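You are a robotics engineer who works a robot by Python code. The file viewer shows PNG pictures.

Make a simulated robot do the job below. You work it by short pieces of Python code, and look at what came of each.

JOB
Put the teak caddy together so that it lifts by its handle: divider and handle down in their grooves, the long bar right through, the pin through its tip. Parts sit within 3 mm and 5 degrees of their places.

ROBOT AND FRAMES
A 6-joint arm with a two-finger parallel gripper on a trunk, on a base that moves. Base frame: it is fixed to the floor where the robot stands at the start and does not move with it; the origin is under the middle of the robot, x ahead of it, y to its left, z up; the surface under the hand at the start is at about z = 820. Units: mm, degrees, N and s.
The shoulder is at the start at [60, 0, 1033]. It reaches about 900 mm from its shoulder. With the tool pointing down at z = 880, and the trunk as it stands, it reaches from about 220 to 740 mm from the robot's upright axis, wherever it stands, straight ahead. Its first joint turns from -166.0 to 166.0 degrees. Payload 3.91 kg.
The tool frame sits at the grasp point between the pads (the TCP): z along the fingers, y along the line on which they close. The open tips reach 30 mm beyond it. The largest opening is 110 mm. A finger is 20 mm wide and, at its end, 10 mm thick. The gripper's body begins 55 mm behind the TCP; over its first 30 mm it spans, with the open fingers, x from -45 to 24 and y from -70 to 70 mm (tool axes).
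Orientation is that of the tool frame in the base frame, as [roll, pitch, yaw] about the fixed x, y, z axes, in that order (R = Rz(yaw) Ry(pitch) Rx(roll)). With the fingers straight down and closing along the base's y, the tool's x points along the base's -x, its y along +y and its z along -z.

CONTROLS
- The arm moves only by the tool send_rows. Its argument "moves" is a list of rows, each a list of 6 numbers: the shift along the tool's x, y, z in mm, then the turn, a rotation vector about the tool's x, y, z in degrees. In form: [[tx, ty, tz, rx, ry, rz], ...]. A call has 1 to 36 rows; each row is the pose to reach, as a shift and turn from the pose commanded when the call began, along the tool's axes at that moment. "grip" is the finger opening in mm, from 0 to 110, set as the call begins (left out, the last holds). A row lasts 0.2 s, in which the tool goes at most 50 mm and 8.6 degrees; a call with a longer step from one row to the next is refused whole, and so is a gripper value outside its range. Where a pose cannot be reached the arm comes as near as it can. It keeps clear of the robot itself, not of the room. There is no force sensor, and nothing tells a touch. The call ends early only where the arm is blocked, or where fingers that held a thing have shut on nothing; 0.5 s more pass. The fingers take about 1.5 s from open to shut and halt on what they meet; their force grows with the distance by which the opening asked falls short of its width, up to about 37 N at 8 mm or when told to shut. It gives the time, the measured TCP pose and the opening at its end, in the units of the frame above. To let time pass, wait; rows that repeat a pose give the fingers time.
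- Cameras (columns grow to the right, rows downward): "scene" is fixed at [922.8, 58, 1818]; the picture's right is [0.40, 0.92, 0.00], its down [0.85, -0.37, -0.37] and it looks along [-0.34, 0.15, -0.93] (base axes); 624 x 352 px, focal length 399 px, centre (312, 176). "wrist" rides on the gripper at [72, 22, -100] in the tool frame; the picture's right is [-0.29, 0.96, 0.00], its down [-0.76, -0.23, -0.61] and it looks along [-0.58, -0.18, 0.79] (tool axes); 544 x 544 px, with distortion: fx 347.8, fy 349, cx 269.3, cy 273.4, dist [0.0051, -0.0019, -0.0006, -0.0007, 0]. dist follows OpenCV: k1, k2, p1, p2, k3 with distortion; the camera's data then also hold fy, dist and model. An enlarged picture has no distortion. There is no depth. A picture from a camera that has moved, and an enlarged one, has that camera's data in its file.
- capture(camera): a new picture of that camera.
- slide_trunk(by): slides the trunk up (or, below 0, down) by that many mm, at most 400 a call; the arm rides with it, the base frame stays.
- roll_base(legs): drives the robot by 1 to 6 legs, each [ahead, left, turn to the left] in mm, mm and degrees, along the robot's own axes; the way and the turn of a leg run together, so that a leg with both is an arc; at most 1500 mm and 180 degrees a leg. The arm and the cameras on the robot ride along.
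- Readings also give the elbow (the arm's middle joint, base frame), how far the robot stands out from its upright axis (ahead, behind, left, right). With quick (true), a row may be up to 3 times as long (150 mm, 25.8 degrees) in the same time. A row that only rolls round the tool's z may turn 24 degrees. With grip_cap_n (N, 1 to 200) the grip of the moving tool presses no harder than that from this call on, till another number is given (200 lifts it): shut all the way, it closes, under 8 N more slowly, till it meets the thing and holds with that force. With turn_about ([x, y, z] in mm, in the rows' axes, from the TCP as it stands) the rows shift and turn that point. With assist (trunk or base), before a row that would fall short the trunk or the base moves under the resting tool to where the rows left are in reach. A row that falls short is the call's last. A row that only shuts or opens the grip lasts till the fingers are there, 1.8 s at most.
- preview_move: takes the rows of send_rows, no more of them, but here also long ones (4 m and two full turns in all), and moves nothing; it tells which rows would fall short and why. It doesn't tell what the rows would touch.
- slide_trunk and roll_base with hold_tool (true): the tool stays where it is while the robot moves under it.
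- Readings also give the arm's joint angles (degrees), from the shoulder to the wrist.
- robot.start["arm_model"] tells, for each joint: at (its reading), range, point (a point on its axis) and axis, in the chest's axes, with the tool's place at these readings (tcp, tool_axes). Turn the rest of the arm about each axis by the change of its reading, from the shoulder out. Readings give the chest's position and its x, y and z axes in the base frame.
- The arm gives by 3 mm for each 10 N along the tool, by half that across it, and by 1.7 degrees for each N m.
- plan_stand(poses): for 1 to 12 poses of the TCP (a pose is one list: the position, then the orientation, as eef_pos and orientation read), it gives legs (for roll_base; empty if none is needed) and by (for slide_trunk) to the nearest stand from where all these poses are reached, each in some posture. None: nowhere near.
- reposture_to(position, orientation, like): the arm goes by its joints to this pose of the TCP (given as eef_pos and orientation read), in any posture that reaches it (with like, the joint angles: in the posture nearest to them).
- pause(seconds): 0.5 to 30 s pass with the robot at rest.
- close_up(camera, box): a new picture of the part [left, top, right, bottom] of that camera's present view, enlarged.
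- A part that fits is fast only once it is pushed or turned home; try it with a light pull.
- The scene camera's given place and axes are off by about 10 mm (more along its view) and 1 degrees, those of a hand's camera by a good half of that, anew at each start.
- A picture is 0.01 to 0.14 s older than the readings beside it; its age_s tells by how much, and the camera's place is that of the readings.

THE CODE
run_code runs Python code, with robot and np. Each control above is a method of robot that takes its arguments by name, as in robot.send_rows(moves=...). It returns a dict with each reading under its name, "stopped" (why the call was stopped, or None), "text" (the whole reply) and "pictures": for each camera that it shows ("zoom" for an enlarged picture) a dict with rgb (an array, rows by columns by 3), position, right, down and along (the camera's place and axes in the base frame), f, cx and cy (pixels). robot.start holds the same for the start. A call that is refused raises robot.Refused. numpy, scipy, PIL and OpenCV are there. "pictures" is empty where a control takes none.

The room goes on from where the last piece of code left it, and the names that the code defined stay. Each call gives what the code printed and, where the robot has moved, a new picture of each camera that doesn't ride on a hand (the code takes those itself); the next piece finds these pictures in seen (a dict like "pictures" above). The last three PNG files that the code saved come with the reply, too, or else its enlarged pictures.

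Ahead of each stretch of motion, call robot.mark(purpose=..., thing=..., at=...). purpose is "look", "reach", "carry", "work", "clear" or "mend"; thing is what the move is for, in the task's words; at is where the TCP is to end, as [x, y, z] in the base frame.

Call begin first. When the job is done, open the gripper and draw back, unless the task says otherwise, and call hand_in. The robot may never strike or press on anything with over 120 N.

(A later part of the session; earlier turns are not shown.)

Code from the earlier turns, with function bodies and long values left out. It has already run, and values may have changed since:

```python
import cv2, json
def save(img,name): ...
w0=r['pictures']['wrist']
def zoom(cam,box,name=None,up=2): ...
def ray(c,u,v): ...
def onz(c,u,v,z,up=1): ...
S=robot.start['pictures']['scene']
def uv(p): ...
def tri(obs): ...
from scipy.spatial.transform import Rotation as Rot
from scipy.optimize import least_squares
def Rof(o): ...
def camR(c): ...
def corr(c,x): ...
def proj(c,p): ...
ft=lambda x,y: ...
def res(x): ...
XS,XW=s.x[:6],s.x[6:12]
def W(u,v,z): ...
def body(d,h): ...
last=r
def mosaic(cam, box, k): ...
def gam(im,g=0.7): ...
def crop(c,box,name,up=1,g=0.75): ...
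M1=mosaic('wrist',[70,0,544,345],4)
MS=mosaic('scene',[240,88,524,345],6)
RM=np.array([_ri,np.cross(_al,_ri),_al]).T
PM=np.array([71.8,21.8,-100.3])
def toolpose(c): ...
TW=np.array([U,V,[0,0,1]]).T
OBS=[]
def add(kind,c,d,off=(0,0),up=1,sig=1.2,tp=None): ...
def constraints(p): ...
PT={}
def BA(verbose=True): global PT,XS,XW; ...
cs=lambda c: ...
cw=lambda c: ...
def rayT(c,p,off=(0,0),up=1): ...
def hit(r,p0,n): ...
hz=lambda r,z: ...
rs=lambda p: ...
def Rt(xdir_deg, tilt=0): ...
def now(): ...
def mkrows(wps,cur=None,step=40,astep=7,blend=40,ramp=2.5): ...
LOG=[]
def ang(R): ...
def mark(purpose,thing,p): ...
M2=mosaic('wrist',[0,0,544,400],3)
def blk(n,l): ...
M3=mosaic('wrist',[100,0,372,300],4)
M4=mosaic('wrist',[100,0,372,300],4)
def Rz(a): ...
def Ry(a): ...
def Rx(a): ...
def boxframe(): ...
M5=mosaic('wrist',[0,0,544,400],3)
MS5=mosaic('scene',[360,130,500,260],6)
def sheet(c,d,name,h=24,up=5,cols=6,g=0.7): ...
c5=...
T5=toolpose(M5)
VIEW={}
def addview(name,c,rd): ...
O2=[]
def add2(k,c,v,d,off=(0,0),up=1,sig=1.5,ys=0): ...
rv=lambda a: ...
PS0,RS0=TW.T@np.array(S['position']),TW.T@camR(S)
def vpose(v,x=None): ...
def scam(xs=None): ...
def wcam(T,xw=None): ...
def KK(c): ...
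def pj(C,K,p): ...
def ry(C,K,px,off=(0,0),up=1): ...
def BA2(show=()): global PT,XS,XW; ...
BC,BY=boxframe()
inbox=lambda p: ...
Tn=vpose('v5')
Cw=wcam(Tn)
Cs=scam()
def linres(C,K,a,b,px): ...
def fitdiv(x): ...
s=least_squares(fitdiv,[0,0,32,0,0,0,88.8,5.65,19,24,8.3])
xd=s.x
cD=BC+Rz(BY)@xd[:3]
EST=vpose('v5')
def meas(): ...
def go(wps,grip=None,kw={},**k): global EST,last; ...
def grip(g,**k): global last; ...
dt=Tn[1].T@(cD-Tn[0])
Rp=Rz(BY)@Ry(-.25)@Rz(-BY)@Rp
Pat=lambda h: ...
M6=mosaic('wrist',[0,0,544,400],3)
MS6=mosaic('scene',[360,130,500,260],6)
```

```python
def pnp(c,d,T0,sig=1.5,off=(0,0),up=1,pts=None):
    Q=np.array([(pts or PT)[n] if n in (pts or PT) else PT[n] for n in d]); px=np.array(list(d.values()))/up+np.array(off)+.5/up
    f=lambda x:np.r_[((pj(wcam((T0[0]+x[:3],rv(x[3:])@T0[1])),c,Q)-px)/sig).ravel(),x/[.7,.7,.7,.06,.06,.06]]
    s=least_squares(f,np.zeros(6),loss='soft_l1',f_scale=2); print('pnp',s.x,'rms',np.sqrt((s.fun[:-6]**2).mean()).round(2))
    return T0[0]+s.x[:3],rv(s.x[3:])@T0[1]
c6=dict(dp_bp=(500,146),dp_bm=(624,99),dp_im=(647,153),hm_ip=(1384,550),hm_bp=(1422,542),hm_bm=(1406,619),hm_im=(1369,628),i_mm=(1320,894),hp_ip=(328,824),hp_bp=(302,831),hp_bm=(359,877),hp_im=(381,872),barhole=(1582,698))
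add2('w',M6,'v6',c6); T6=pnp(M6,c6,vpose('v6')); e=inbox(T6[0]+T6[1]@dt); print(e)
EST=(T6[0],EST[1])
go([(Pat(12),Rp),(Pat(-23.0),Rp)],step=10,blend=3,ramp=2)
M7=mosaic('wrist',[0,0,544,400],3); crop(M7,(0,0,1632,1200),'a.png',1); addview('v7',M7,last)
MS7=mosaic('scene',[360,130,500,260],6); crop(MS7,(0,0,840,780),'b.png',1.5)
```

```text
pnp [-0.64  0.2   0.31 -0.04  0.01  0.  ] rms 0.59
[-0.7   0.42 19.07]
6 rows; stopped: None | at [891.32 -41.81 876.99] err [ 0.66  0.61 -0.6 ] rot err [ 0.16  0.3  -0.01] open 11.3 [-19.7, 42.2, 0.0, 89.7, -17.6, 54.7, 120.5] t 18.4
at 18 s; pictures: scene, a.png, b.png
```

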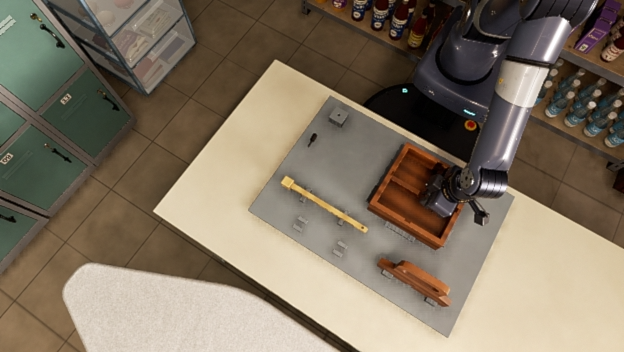

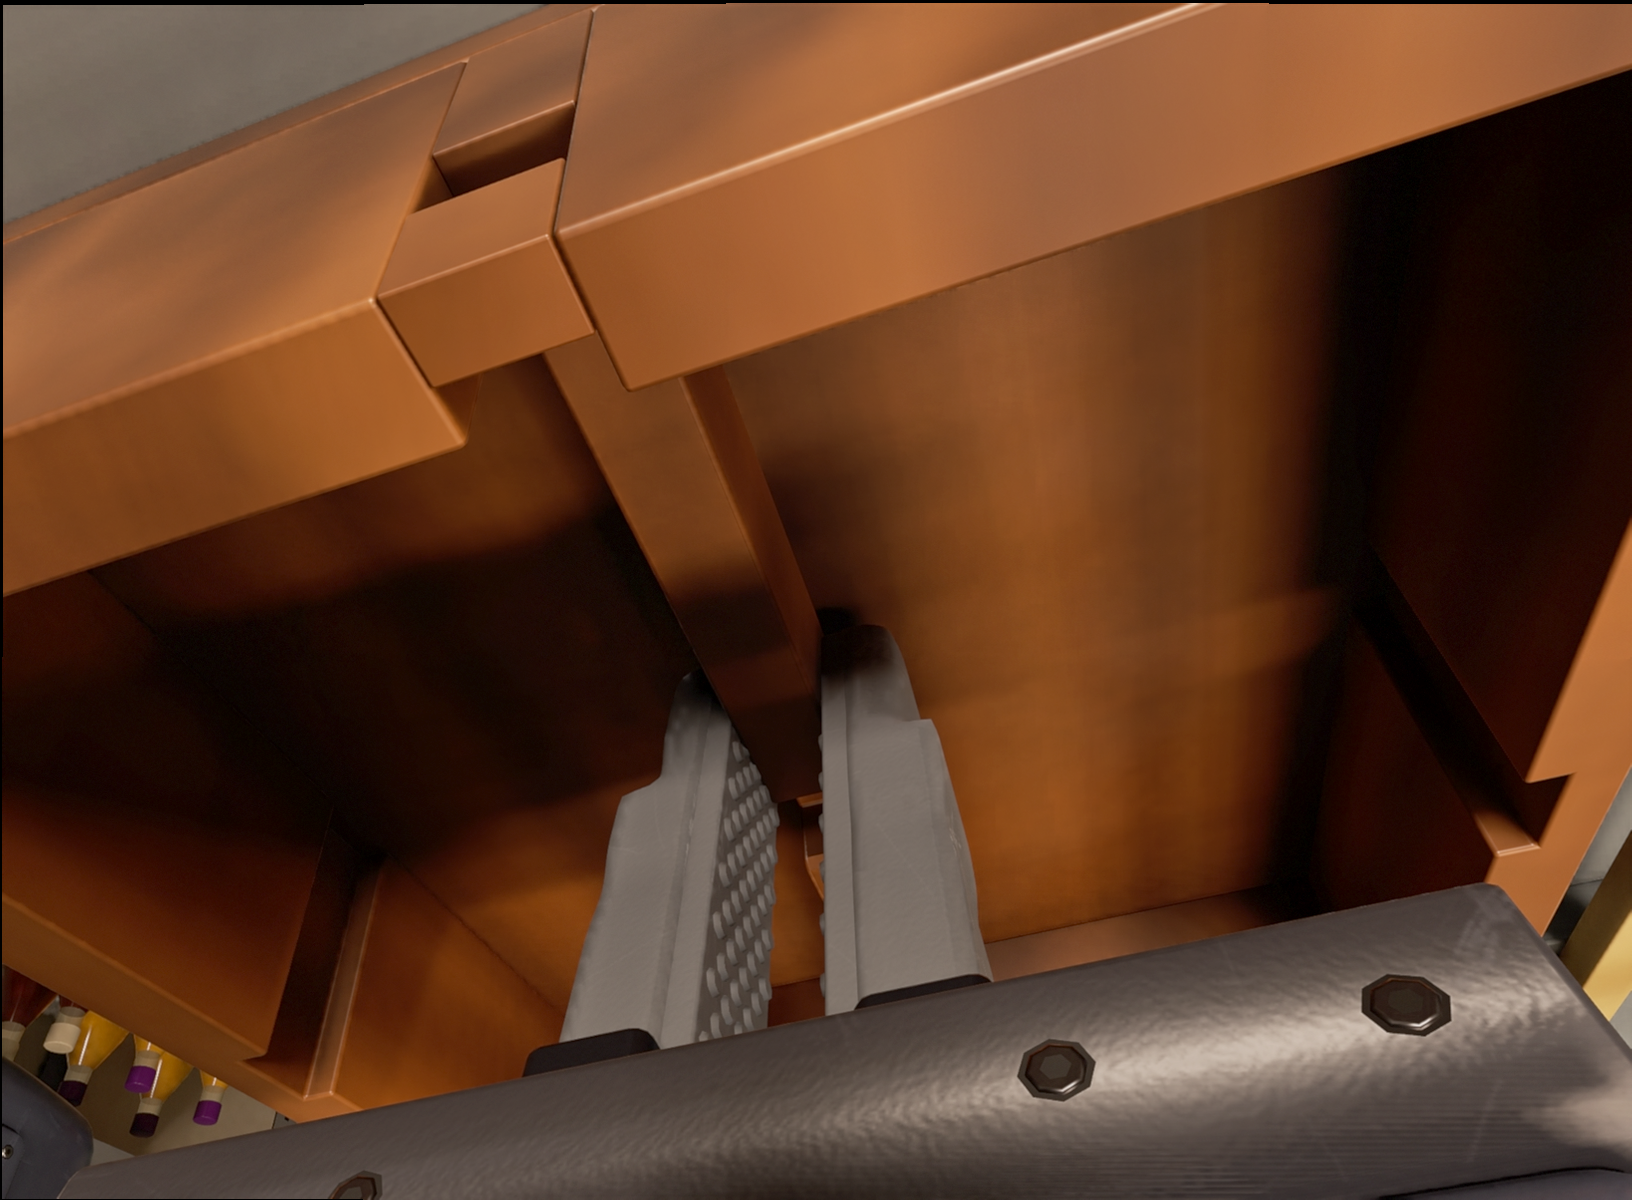

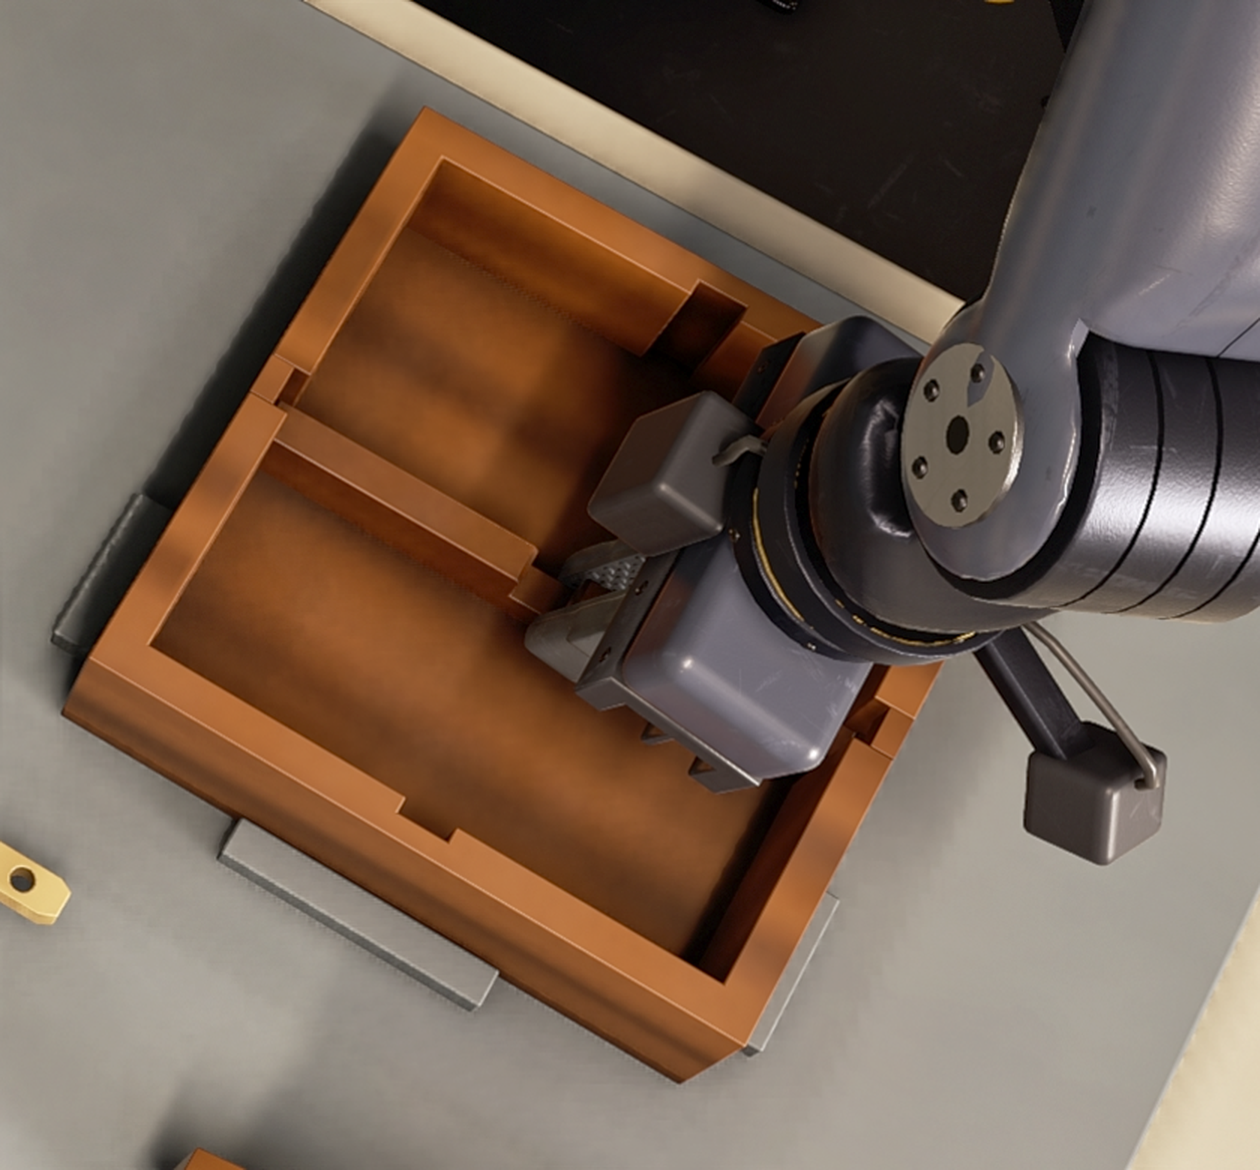

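```python
c7=dict(dp_bp=(432,389),dp_bm=(596,333),dp_im=(627,391),dp_ip=(467,446),hm_ip=(1527,783),hm_bp=(1574,774),hm_bm=(1540,847),hm_im=(1495,855),hp_ip=(267,1055),hp_bm=(306,1097),hp_im=(332,1092))
add2('w',M7,'v7',c7); add2('s',MS7,'v7',dict(T_s3=(643,587),T_s4=(606,654)),up=1.5); add2('s',MS6,'v6',dict(T_s3=(692,530),T_s4=(654,599),T_s1=(818,299)),up=1.5)
BA2(); BC,BY=boxframe(); print(BC,BY)
T7=vpose('v7'); print('div top',inbox(T7[0]+T7[1]@dt),'cmd',EST[0],T7[0]); Cw=wcam(T7)
frombox=lambda *p:BC+Rz(BY)@np.array(p,float)
for p in [(433,157),(577,101),(410,213),(565,158),(376,298),(553,234),(467,61),(595,11)]: print(p,inbox(hit(ry(Cw,M7,p),frombox(96.6,0,0),Rz(BY)[:,0])))
print('floor',inbox(hit(ry(Cw,M7,(987,942)),frombox(-85.1,0,0),Rz(BY)[:,0])),inbox(hit(ry(Cw,M7,(386,857)),frombox(0,85.1,0),Rz(BY)[:,1])),inbox(hit(ry(Cw,M7,(92,572)),frombox(0,85.1,0),Rz(BY)[:,1])))
print('div bottom',inbox(hit(ry(Cw,M7,(722,366)),frombox(0,-5.8,0),Rz(BY)[:,1])),[inbox(hit(ry(scam(),MS7,p,up=1.5),frombox(0,-5.8,0),Rz(BY)[:,1])) for p in [(262,472),(520,624),(280,441),(519,578),(510,594)]])
crop(MS7,(150,230,420,450),'a.png',5)
```

```text
XS [ 4.07  1.1  15.58 -1.18  0.51 -0.37] [1.16 1.07 1.08 0.06 0.08 0.05]
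XW [ 1.82 -1.81 -9.19  0.17 -0.23 -0.17] [0.23 0.5  0.64 0.07 0.06 0.06]
cost 48.5 rms 0.44
v2 [ 0.06  0.2  -0.08  0.01  0.03 -0.  ] [ 787.24 -302.14  932.09]
v3 [ 0.31 -0.01  0.07 -0.    0.   -0.  ] [ 789.87 -305.46  868.12]
v4 [ 0.05  0.31 -0.05  0.   -0.   -0.  ] [ 788.83 -305.56  867.78]
v5 [ 0.42 -0.18 -0.36  0.01 -0.02  0.  ] [892.53 -41.58 933.65]
v6 [-0.36  0.31  0.15 -0.03  0.    0.  ] [890.3  -41.91 919.4 ]
v7 [-0.27 -0.71  0.27  0.01  0.01 -0.  ] [891.04 -42.52 877.26]
worst [('w', 'v2', 'T_mm', array([0.2 , 2.48])), ('w', 'v0', 'T_mp', array([-0.37, -2.41])), ('w', 'v1', 'sb_pm', array([ 0.75, -1.38])), ('s', None, 'vb', array([-0.6 ,  1.17])), ('w', 'v1', 'barhole', array([-1.15, -0.44]))]
[872.02 -42.5  886.99] 0.5132394109516706
div top [  0.11  -0.13 -22.93] cmd [890.65 -42.42 877.59] [891.04 -42.52 877.26]
(433, 157) [ 96.6    6.65 -24.99]
(577, 101) [ 96.6   -6.21 -25.19]
(410, 213) [ 96.6    6.8  -14.38]
(565, 158) [ 96.6   -6.09 -13.8 ]
(376, 298) [96.6   6.9  -0.99]
(553, 234) [96.6  -6.26 -1.05]
(467, 61) [ 96.6    7.02 -48.61]
(595, 11) [ 96.6   -6.35 -48.25]
floor [-85.1  -15.7  -47.61] [ -7.56  85.1  -46.03] [ 60.36  85.1  -47.8 ]
div bottom [ 60.75  -5.8  -47.55] [array([-83.57,  -5.8 , -47.03]), array([ -0.3 ,  -5.8 , -49.05]), array([-83.46,  -5.8 , -21.33]), array([ -8.7 ,  -5.8 , -21.18]), array([ -7.79,  -5.8 , -34.  ])]
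at 18 s; pictures: a.png
```

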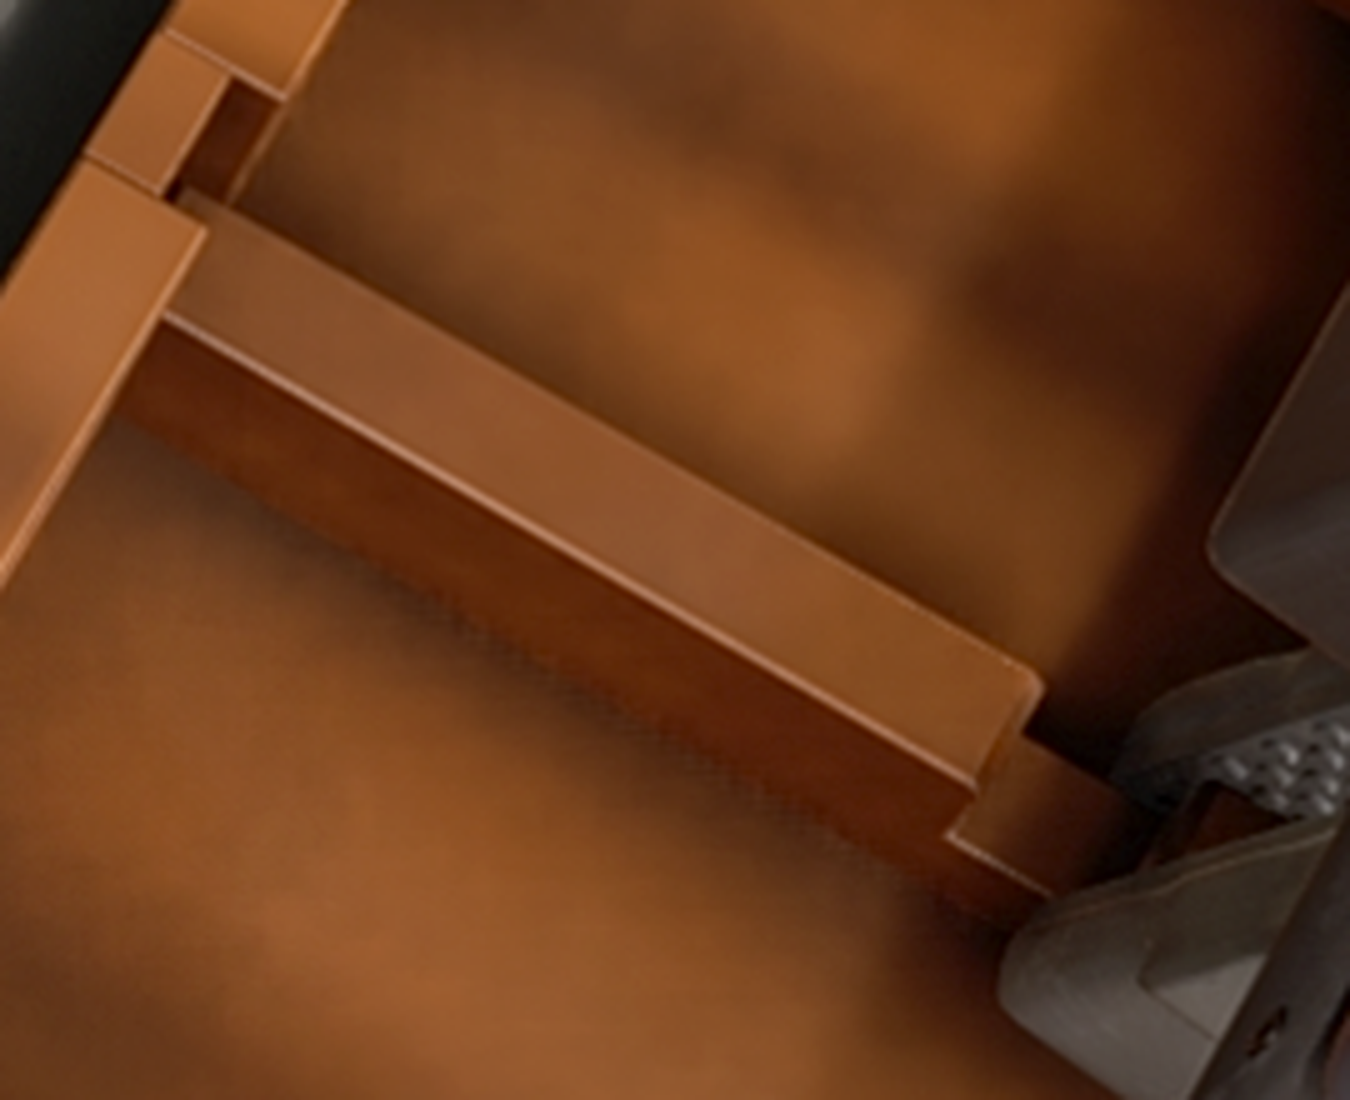

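```python
def go(wps,grip=None,kw={},pre=0,**k):
    global last,EST
    rows=[[0.]*6]*pre+mkrows(wps,EST,**k); a=dict(moves=rows,**kw)
    if grip is not None: a['grip']=grip
    last=robot.send_rows(**a); P,R=meas(); EST=(np.array(wps[-1][0],float),wps[-1][1]); LOG.append((last,P,R,EST))
    print(len(rows),'rows; stopped:',last['stopped'],'| at',P,'err',P-EST[0],'rot err',ang(R@EST[1].T),'open',last['opening'],last['joint angles'],'t',last['clock'])
EST=T7
mark('work','divider',EST[0]-[0,0,2.8])
go([(EST[0]-[0,0,2.8],EST[1])],step=2,ramp=1)
M8=mosaic('wrist',[0,0,544,400],3); addview('v8',M8,last)
def track(ca,cb,d,guess=None,h=20,sr=30):
    out={}
    A=cv2.cvtColor(ca['rgb'],cv2.COLOR_RGB2GRAY);B=cv2.cvtColor(cb['rgb'],cv2.COLOR_RGB2GRAY)
    for n,p in d.items():
        q=p if guess is None else guess[n]
        t=cv2.getRectSubPix(A,(2*h+1,2*h+1),(float(p[0]),float(p[1]))); s_=cv2.getRectSubPix(B,(2*(h+sr)+1,)*2,(float(q[0]),float(q[1])))
        m=cv2.matchTemplate(s_,t,cv2.TM_CCOEFF_NORMED); _,mx,_,l=cv2.minMaxLoc(m)
        if mx>.8 and 0<l[0]<2*sr and 0<l[1]<2*sr:
            sub=lambda a,b,c:.5*(a-c)/(a-2*b+c-1e-12)
            out[n]=np.array(q)+np.array(l)-sr+[sub(*m[l[1],l[0]-1:l[0]+2]),sub(*m[l[1]-1:l[1]+2,l[0]])]
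    return out
T8=pnp(M8,track(M7,M8,c7),vpose('v8')); print('div top',inbox(T8[0]+T8[1]@dt),T8[0]-T7[0])
rs=lambda p:ry(scam(),MS,p,(280,900),1.5)
hb=[hz(rs(p),831.6) for p in [(811,250),(1076,417),(1123,445),(1394,616)]]; print(hb)
HC=(hb[0]+hb[3])/2+[0,7,0]; print(HC)
Rh=Rt(BY,5); Gh=np.array([HC[0]-.5,HC[1],952])
mark('clear','divider',EST[0]+[0,0,70])
grip(34)
mark('reach','handle',Gh)
p0=EST[0]
go([(p0+[8,0,90],EST[1]),(np.array([930,-150,1030.]),Rt(BY,-3)),(Gh+[0,0,85],Rh),(Gh+[0,0,62],Rh)],blend=[50,60,20])
M9=mosaic('wrist',[0,0,544,400],3); crop(M9,(0,0,1632,1200),'a.png',1); addview('v9',M9,last)
MS9=mosaic('scene',[360,130,500,330],6); crop(MS9,(0,0,840,1200),'b.png',1.2)
```

```text
2 rows; stopped: None | at [890.87 -43.47 876.19] err [-0.17 -0.96  1.73] rot err [-0.06 -0.43  0.07] open 11.3 [-19.5, 42.3, 0.0, 89.8, -17.3, 54.2, 120.2] t 19.1
pnp [-0.33  0.75 -0.07  0.02  0.02 -0.05] rms 0.71
div top [ -0.3   -0.35 -24.2 ] [-0.5  -0.21 -1.14]
[array([ 866.99, -248.68,  831.6 ]), array([ 947.03, -248.35,  831.6 ]), array([ 960.78, -247.93,  831.6 ]), array([1039.76, -247.66,  831.6 ])]
[ 953.38 -241.17  831.6 ]
grip 34.3 None [890.35 -42.54 874.42] err [-0.7  -0.03 -0.04]
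10 rows; stopped: None | at [ 952.5  -243.19 1015.22] err [-0.38 -2.02  1.22] rot err [ 0.   -0.18 -0.06] open 34.3 [-12.6, 61.0, 0.0, 26.5, 5.0, 91.3, 102.6] t 22.4
at 22 s; pictures: scene, a.png, b.png
```

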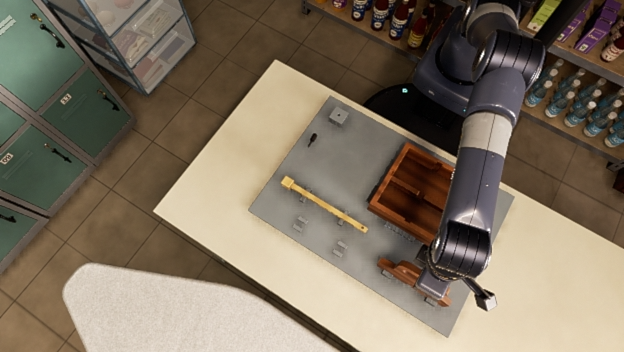

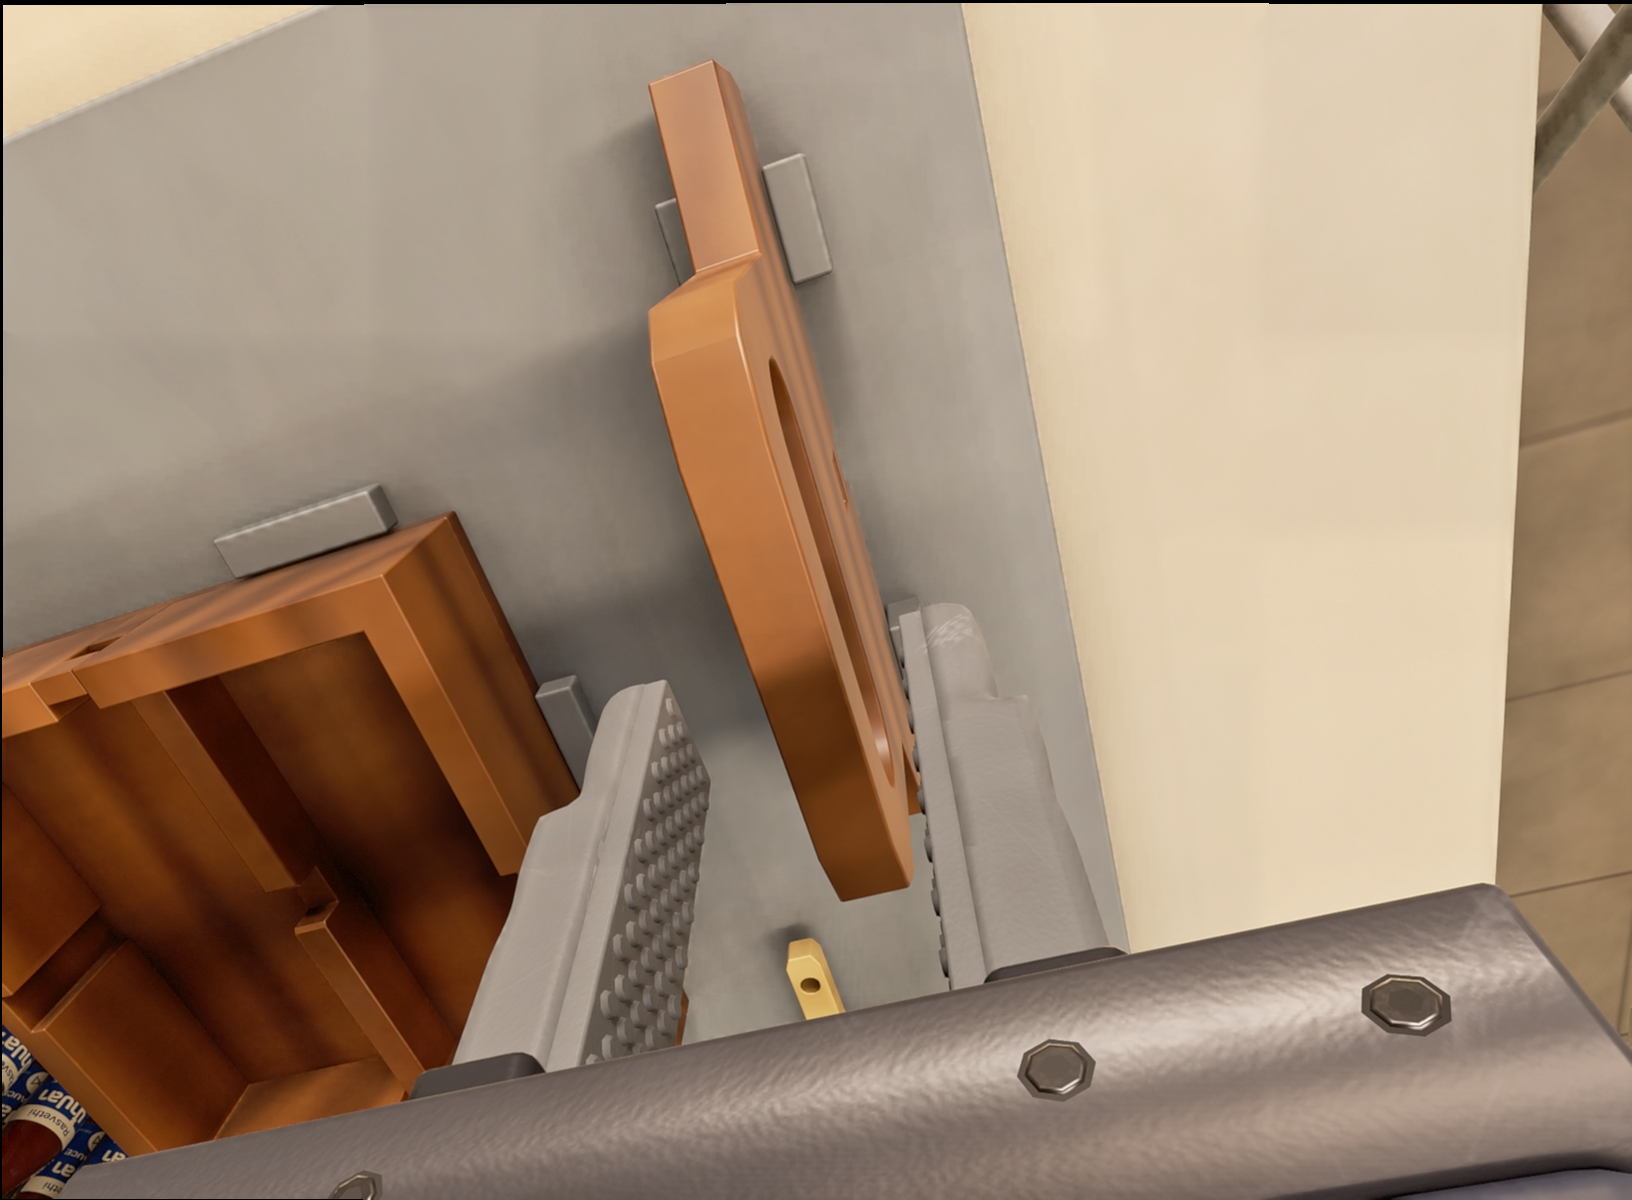

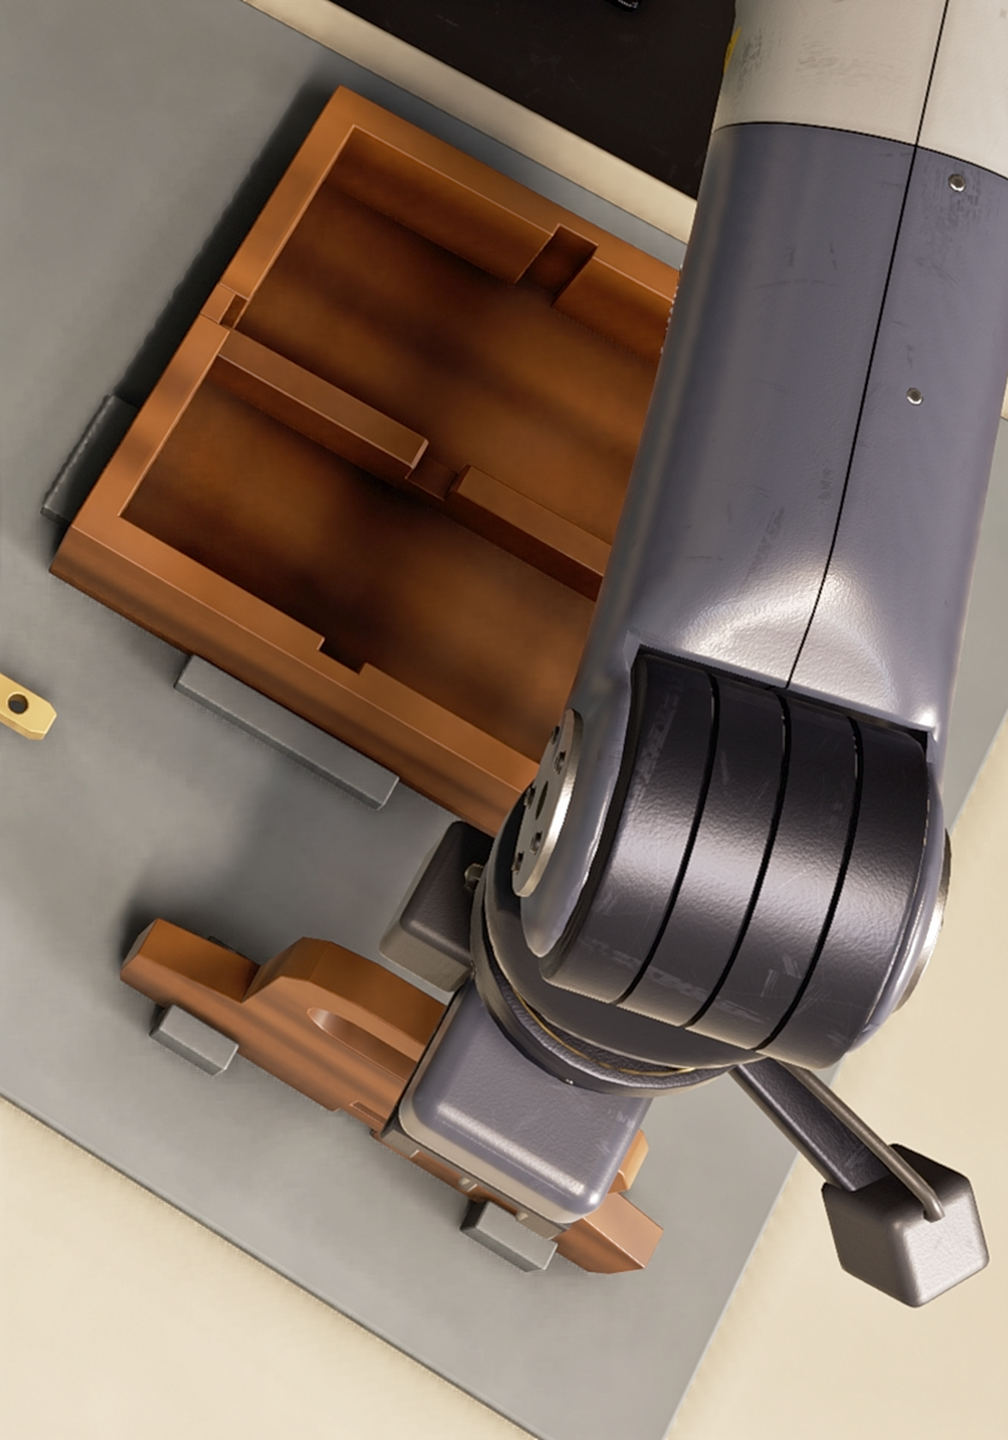

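```python
c9=dict(H_epp=(649,85),H_epm=(714,60),H_npm=(758,251),H_tpp=(652,363),H_tpm=(741,337),H_lpp=(648,312),H_lpm=(735,287),H_tmp=(841,902),H_tmm=(908,887),o_pm=(383,574),i_pm=(365,630),b_pm=(453,511),dp_im=(100,710),barhole=(810,985))
sH=dict(H_epp=(1489,566),H_epm=(1465,613),H_npm=(1368,531),H_tpp=(1467,447),H_tpm=(1440,494),H_lpp=(1471,465),H_lpm=(1446,514),H_tmp=(1074,205),H_tmm=(1046,253))
add2('w',M9,'v9',c9); add2('s',MS,None,sH,(280,900),1.5,1.2)
add2('s',MS,None,dict(H_emp=(857,175),H_emm=(832,219)),(280,900),1.5,1.2); add2('w',M1,'v1',dict(H_emp=(853,246),H_emm=(856,271),H_epp=(1366,129),H_epm=(1363,158)),(450,860),1,1.6)
del VIEW['v8']
BA2(('H_','m_','bar')); BC,BY=boxframe(); print(BC,BY)
sheet(M9,c9,'a.png',cols=7); sheet(MS,{k:np.array(p)/1.5+(280,900) for k,p in {**sH,**dict(H_emp=(857,175),H_emm=(832,219))}.items()},'b.png',h=15,up=8)
```

```text
XS [ 4.03  0.93 15.17 -1.19  0.52 -0.37] [1.09 0.99 1.03 0.06 0.07 0.05]
XW [ 1.76 -1.71 -9.31  0.17 -0.21 -0.16] [0.22 0.49 0.63 0.07 0.06 0.06]
cost 53.6 rms 0.43
v3 [ 0.41 -0.08  0.07 -0.    0.01 -0.  ] [ 789.97 -305.53  868.12]
v4 [ 0.11  0.24 -0.08  0.   -0.   -0.  ] [ 788.89 -305.64  867.75]
v5 [ 0.51 -0.19 -0.37  0.01 -0.02  0.01] [892.62 -41.58 933.64]
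v6 [-0.27  0.3   0.14 -0.03 -0.    0.  ] [890.39 -41.92 919.39]
v7 [-0.2  -0.72  0.26  0.02  0.01  0.  ] [891.12 -42.53 877.25]
v9 [-0.5   0.22 -0.04 -0.02  0.01 -0.  ] [ 952.   -242.97 1015.18]
worst [('w', 'v0', 'T_mp', array([-0.38, -2.54])), ('w', 'v2', 'T_mm', array([0.19, 2.42])), ('w', 'v1', 'sb_pm', array([ 0.71, -1.3 ])), ('s', None, 'i_pm', array([-0.91,  1.02])), ('s', None, 'H_tpm', array([-0.26,  1.33]))]
H_emm [ 864.78 -249.33  880.11] [0.46 0.48 1.13]
H_emp [ 864.58 -236.25  880.56] [0.46 0.48 1.13]
H_epm [1043.02 -247.78  879.62] [0.44 0.42 1.1 ]
H_epp [1042.85 -234.4   879.64] [0.44 0.42 1.08]
H_lpm [1009.47 -248.23  957.52] [0.41 0.45 1.73]
H_lpp [1009.86 -234.52  955.92] [0.41 0.53 1.83]
H_npm [1010.3  -247.44  896.33] [0.43 0.48 1.98]
H_tmm [ 904.05 -248.62  967.2 ] [0.46 0.38 1.04]
H_tmp [ 904.24 -235.49  967.62] [0.45 0.4  1.04]
H_tpm [1003.91 -248.18  968.32] [0.41 0.45 1.63]
H_tpp [1004.3  -235.08  968.68] [0.4  0.5  1.65]
barhole [ 791.35 -193.26  855.15] [0.35 0.28 0.8 ]
m_mm [ 525.76 -305.07  831.67] [0.78 0.63 0.9 ]
m_pm [1083.24 -300.07  831.89] [0.57 0.55 0.92]
[872.15 -42.56 887.15] 0.5080712263195457
at 22 s; pictures: a.png, b.png
```

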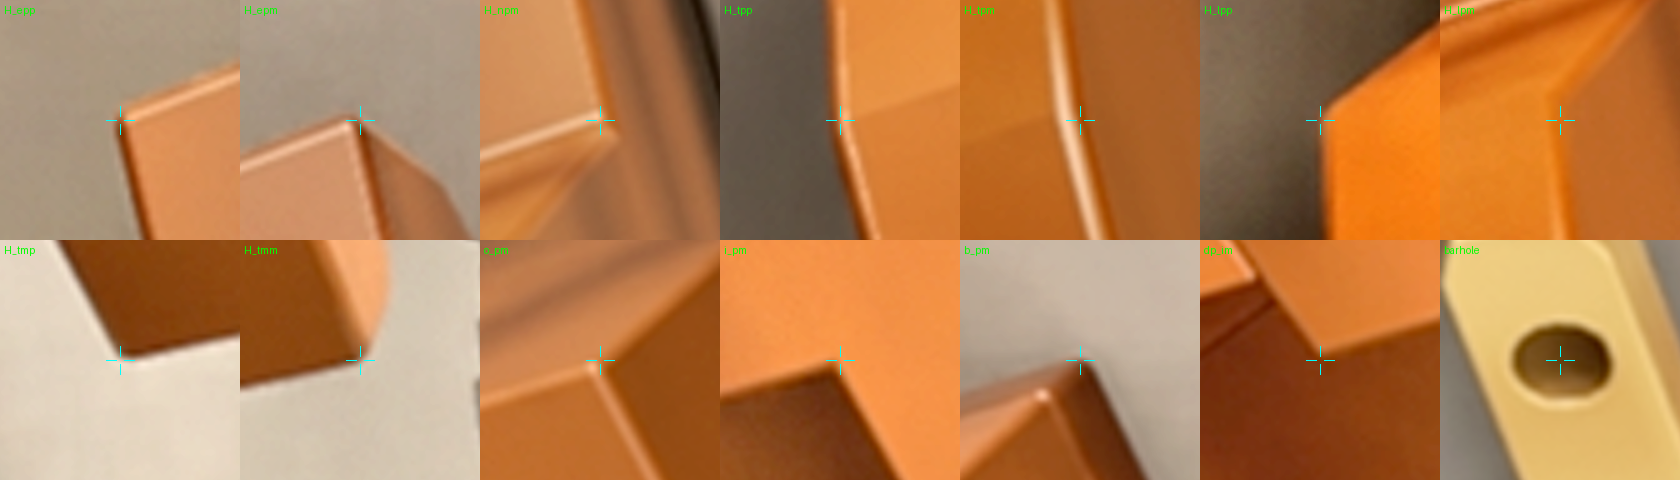

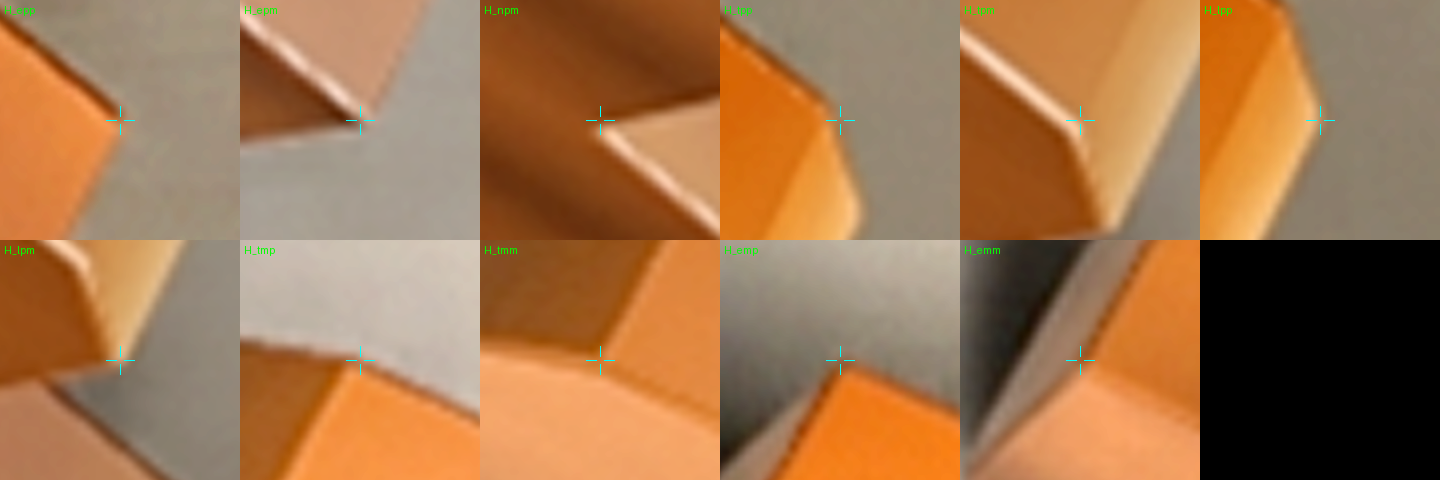

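```python
EST=vpose('v9')
HC=np.mean([PT[n] for n in('H_emm','H_emp','H_epm','H_epp')],0)
Rh=Rt(.55,5); Gh=np.array([HC[0],HC[1],952])
mark('reach','handle',Gh)
go([(Gh,Rh)],step=25)
M10=mosaic('wrist',[0,0,544,400],3); addview('v10',M10,last)
grip(0)
M11=mosaic('wrist',[0,0,544,400],3); crop(M11,(0,0,1632,1200),'c.png',.7)
if 10<last['opening']<16:
    ht=Rh.T@(HC-Gh); Rq=Rt(BY+90,5)
    Pat=lambda h:BC+[0,0,h]-Rq@ht
    mark('carry','handle',Pat(0))
    go([(Gh+[0,0,72],Rh),(Pat(48+22),Rq),(Pat(48+8),Rq)],blend=[35,14],step=36)
    M12=mosaic('wrist',[0,0,544,400],3); crop(M12,(0,0,1632,1200),'a.png',1); addview('v12',M12,last)
    MS12=mosaic('scene',[360,120,500,260],6); crop(MS12,(0,0,840,840),'b.png',1.5)
```

```text
5 rows; stopped: None | at [ 954.09 -239.68  949.45] err [ 0.28  2.26 -2.55] rot err [-0.05 -0.08 -0.02] open 34.3 [-12.8, 62.5, 0.0, 34.8, 5.1, 81.5, 102.0] t 23.8
grip 13.8 None [ 953.87 -240.64  950.23] err [ 0.07  1.3  -1.77]
17 rows; stopped: None | at [ 871.93  -42.4  1013.26] err [-0.22  0.16 -1.91] rot err [-0.01  0.04 -0.36] open 13.8 [-10.3, 28.4, 0.0, 82.8, 0.8, 73.7, 10.1] t 28.4
at 28 s; pictures: scene, c.png, a.png, b.png
```

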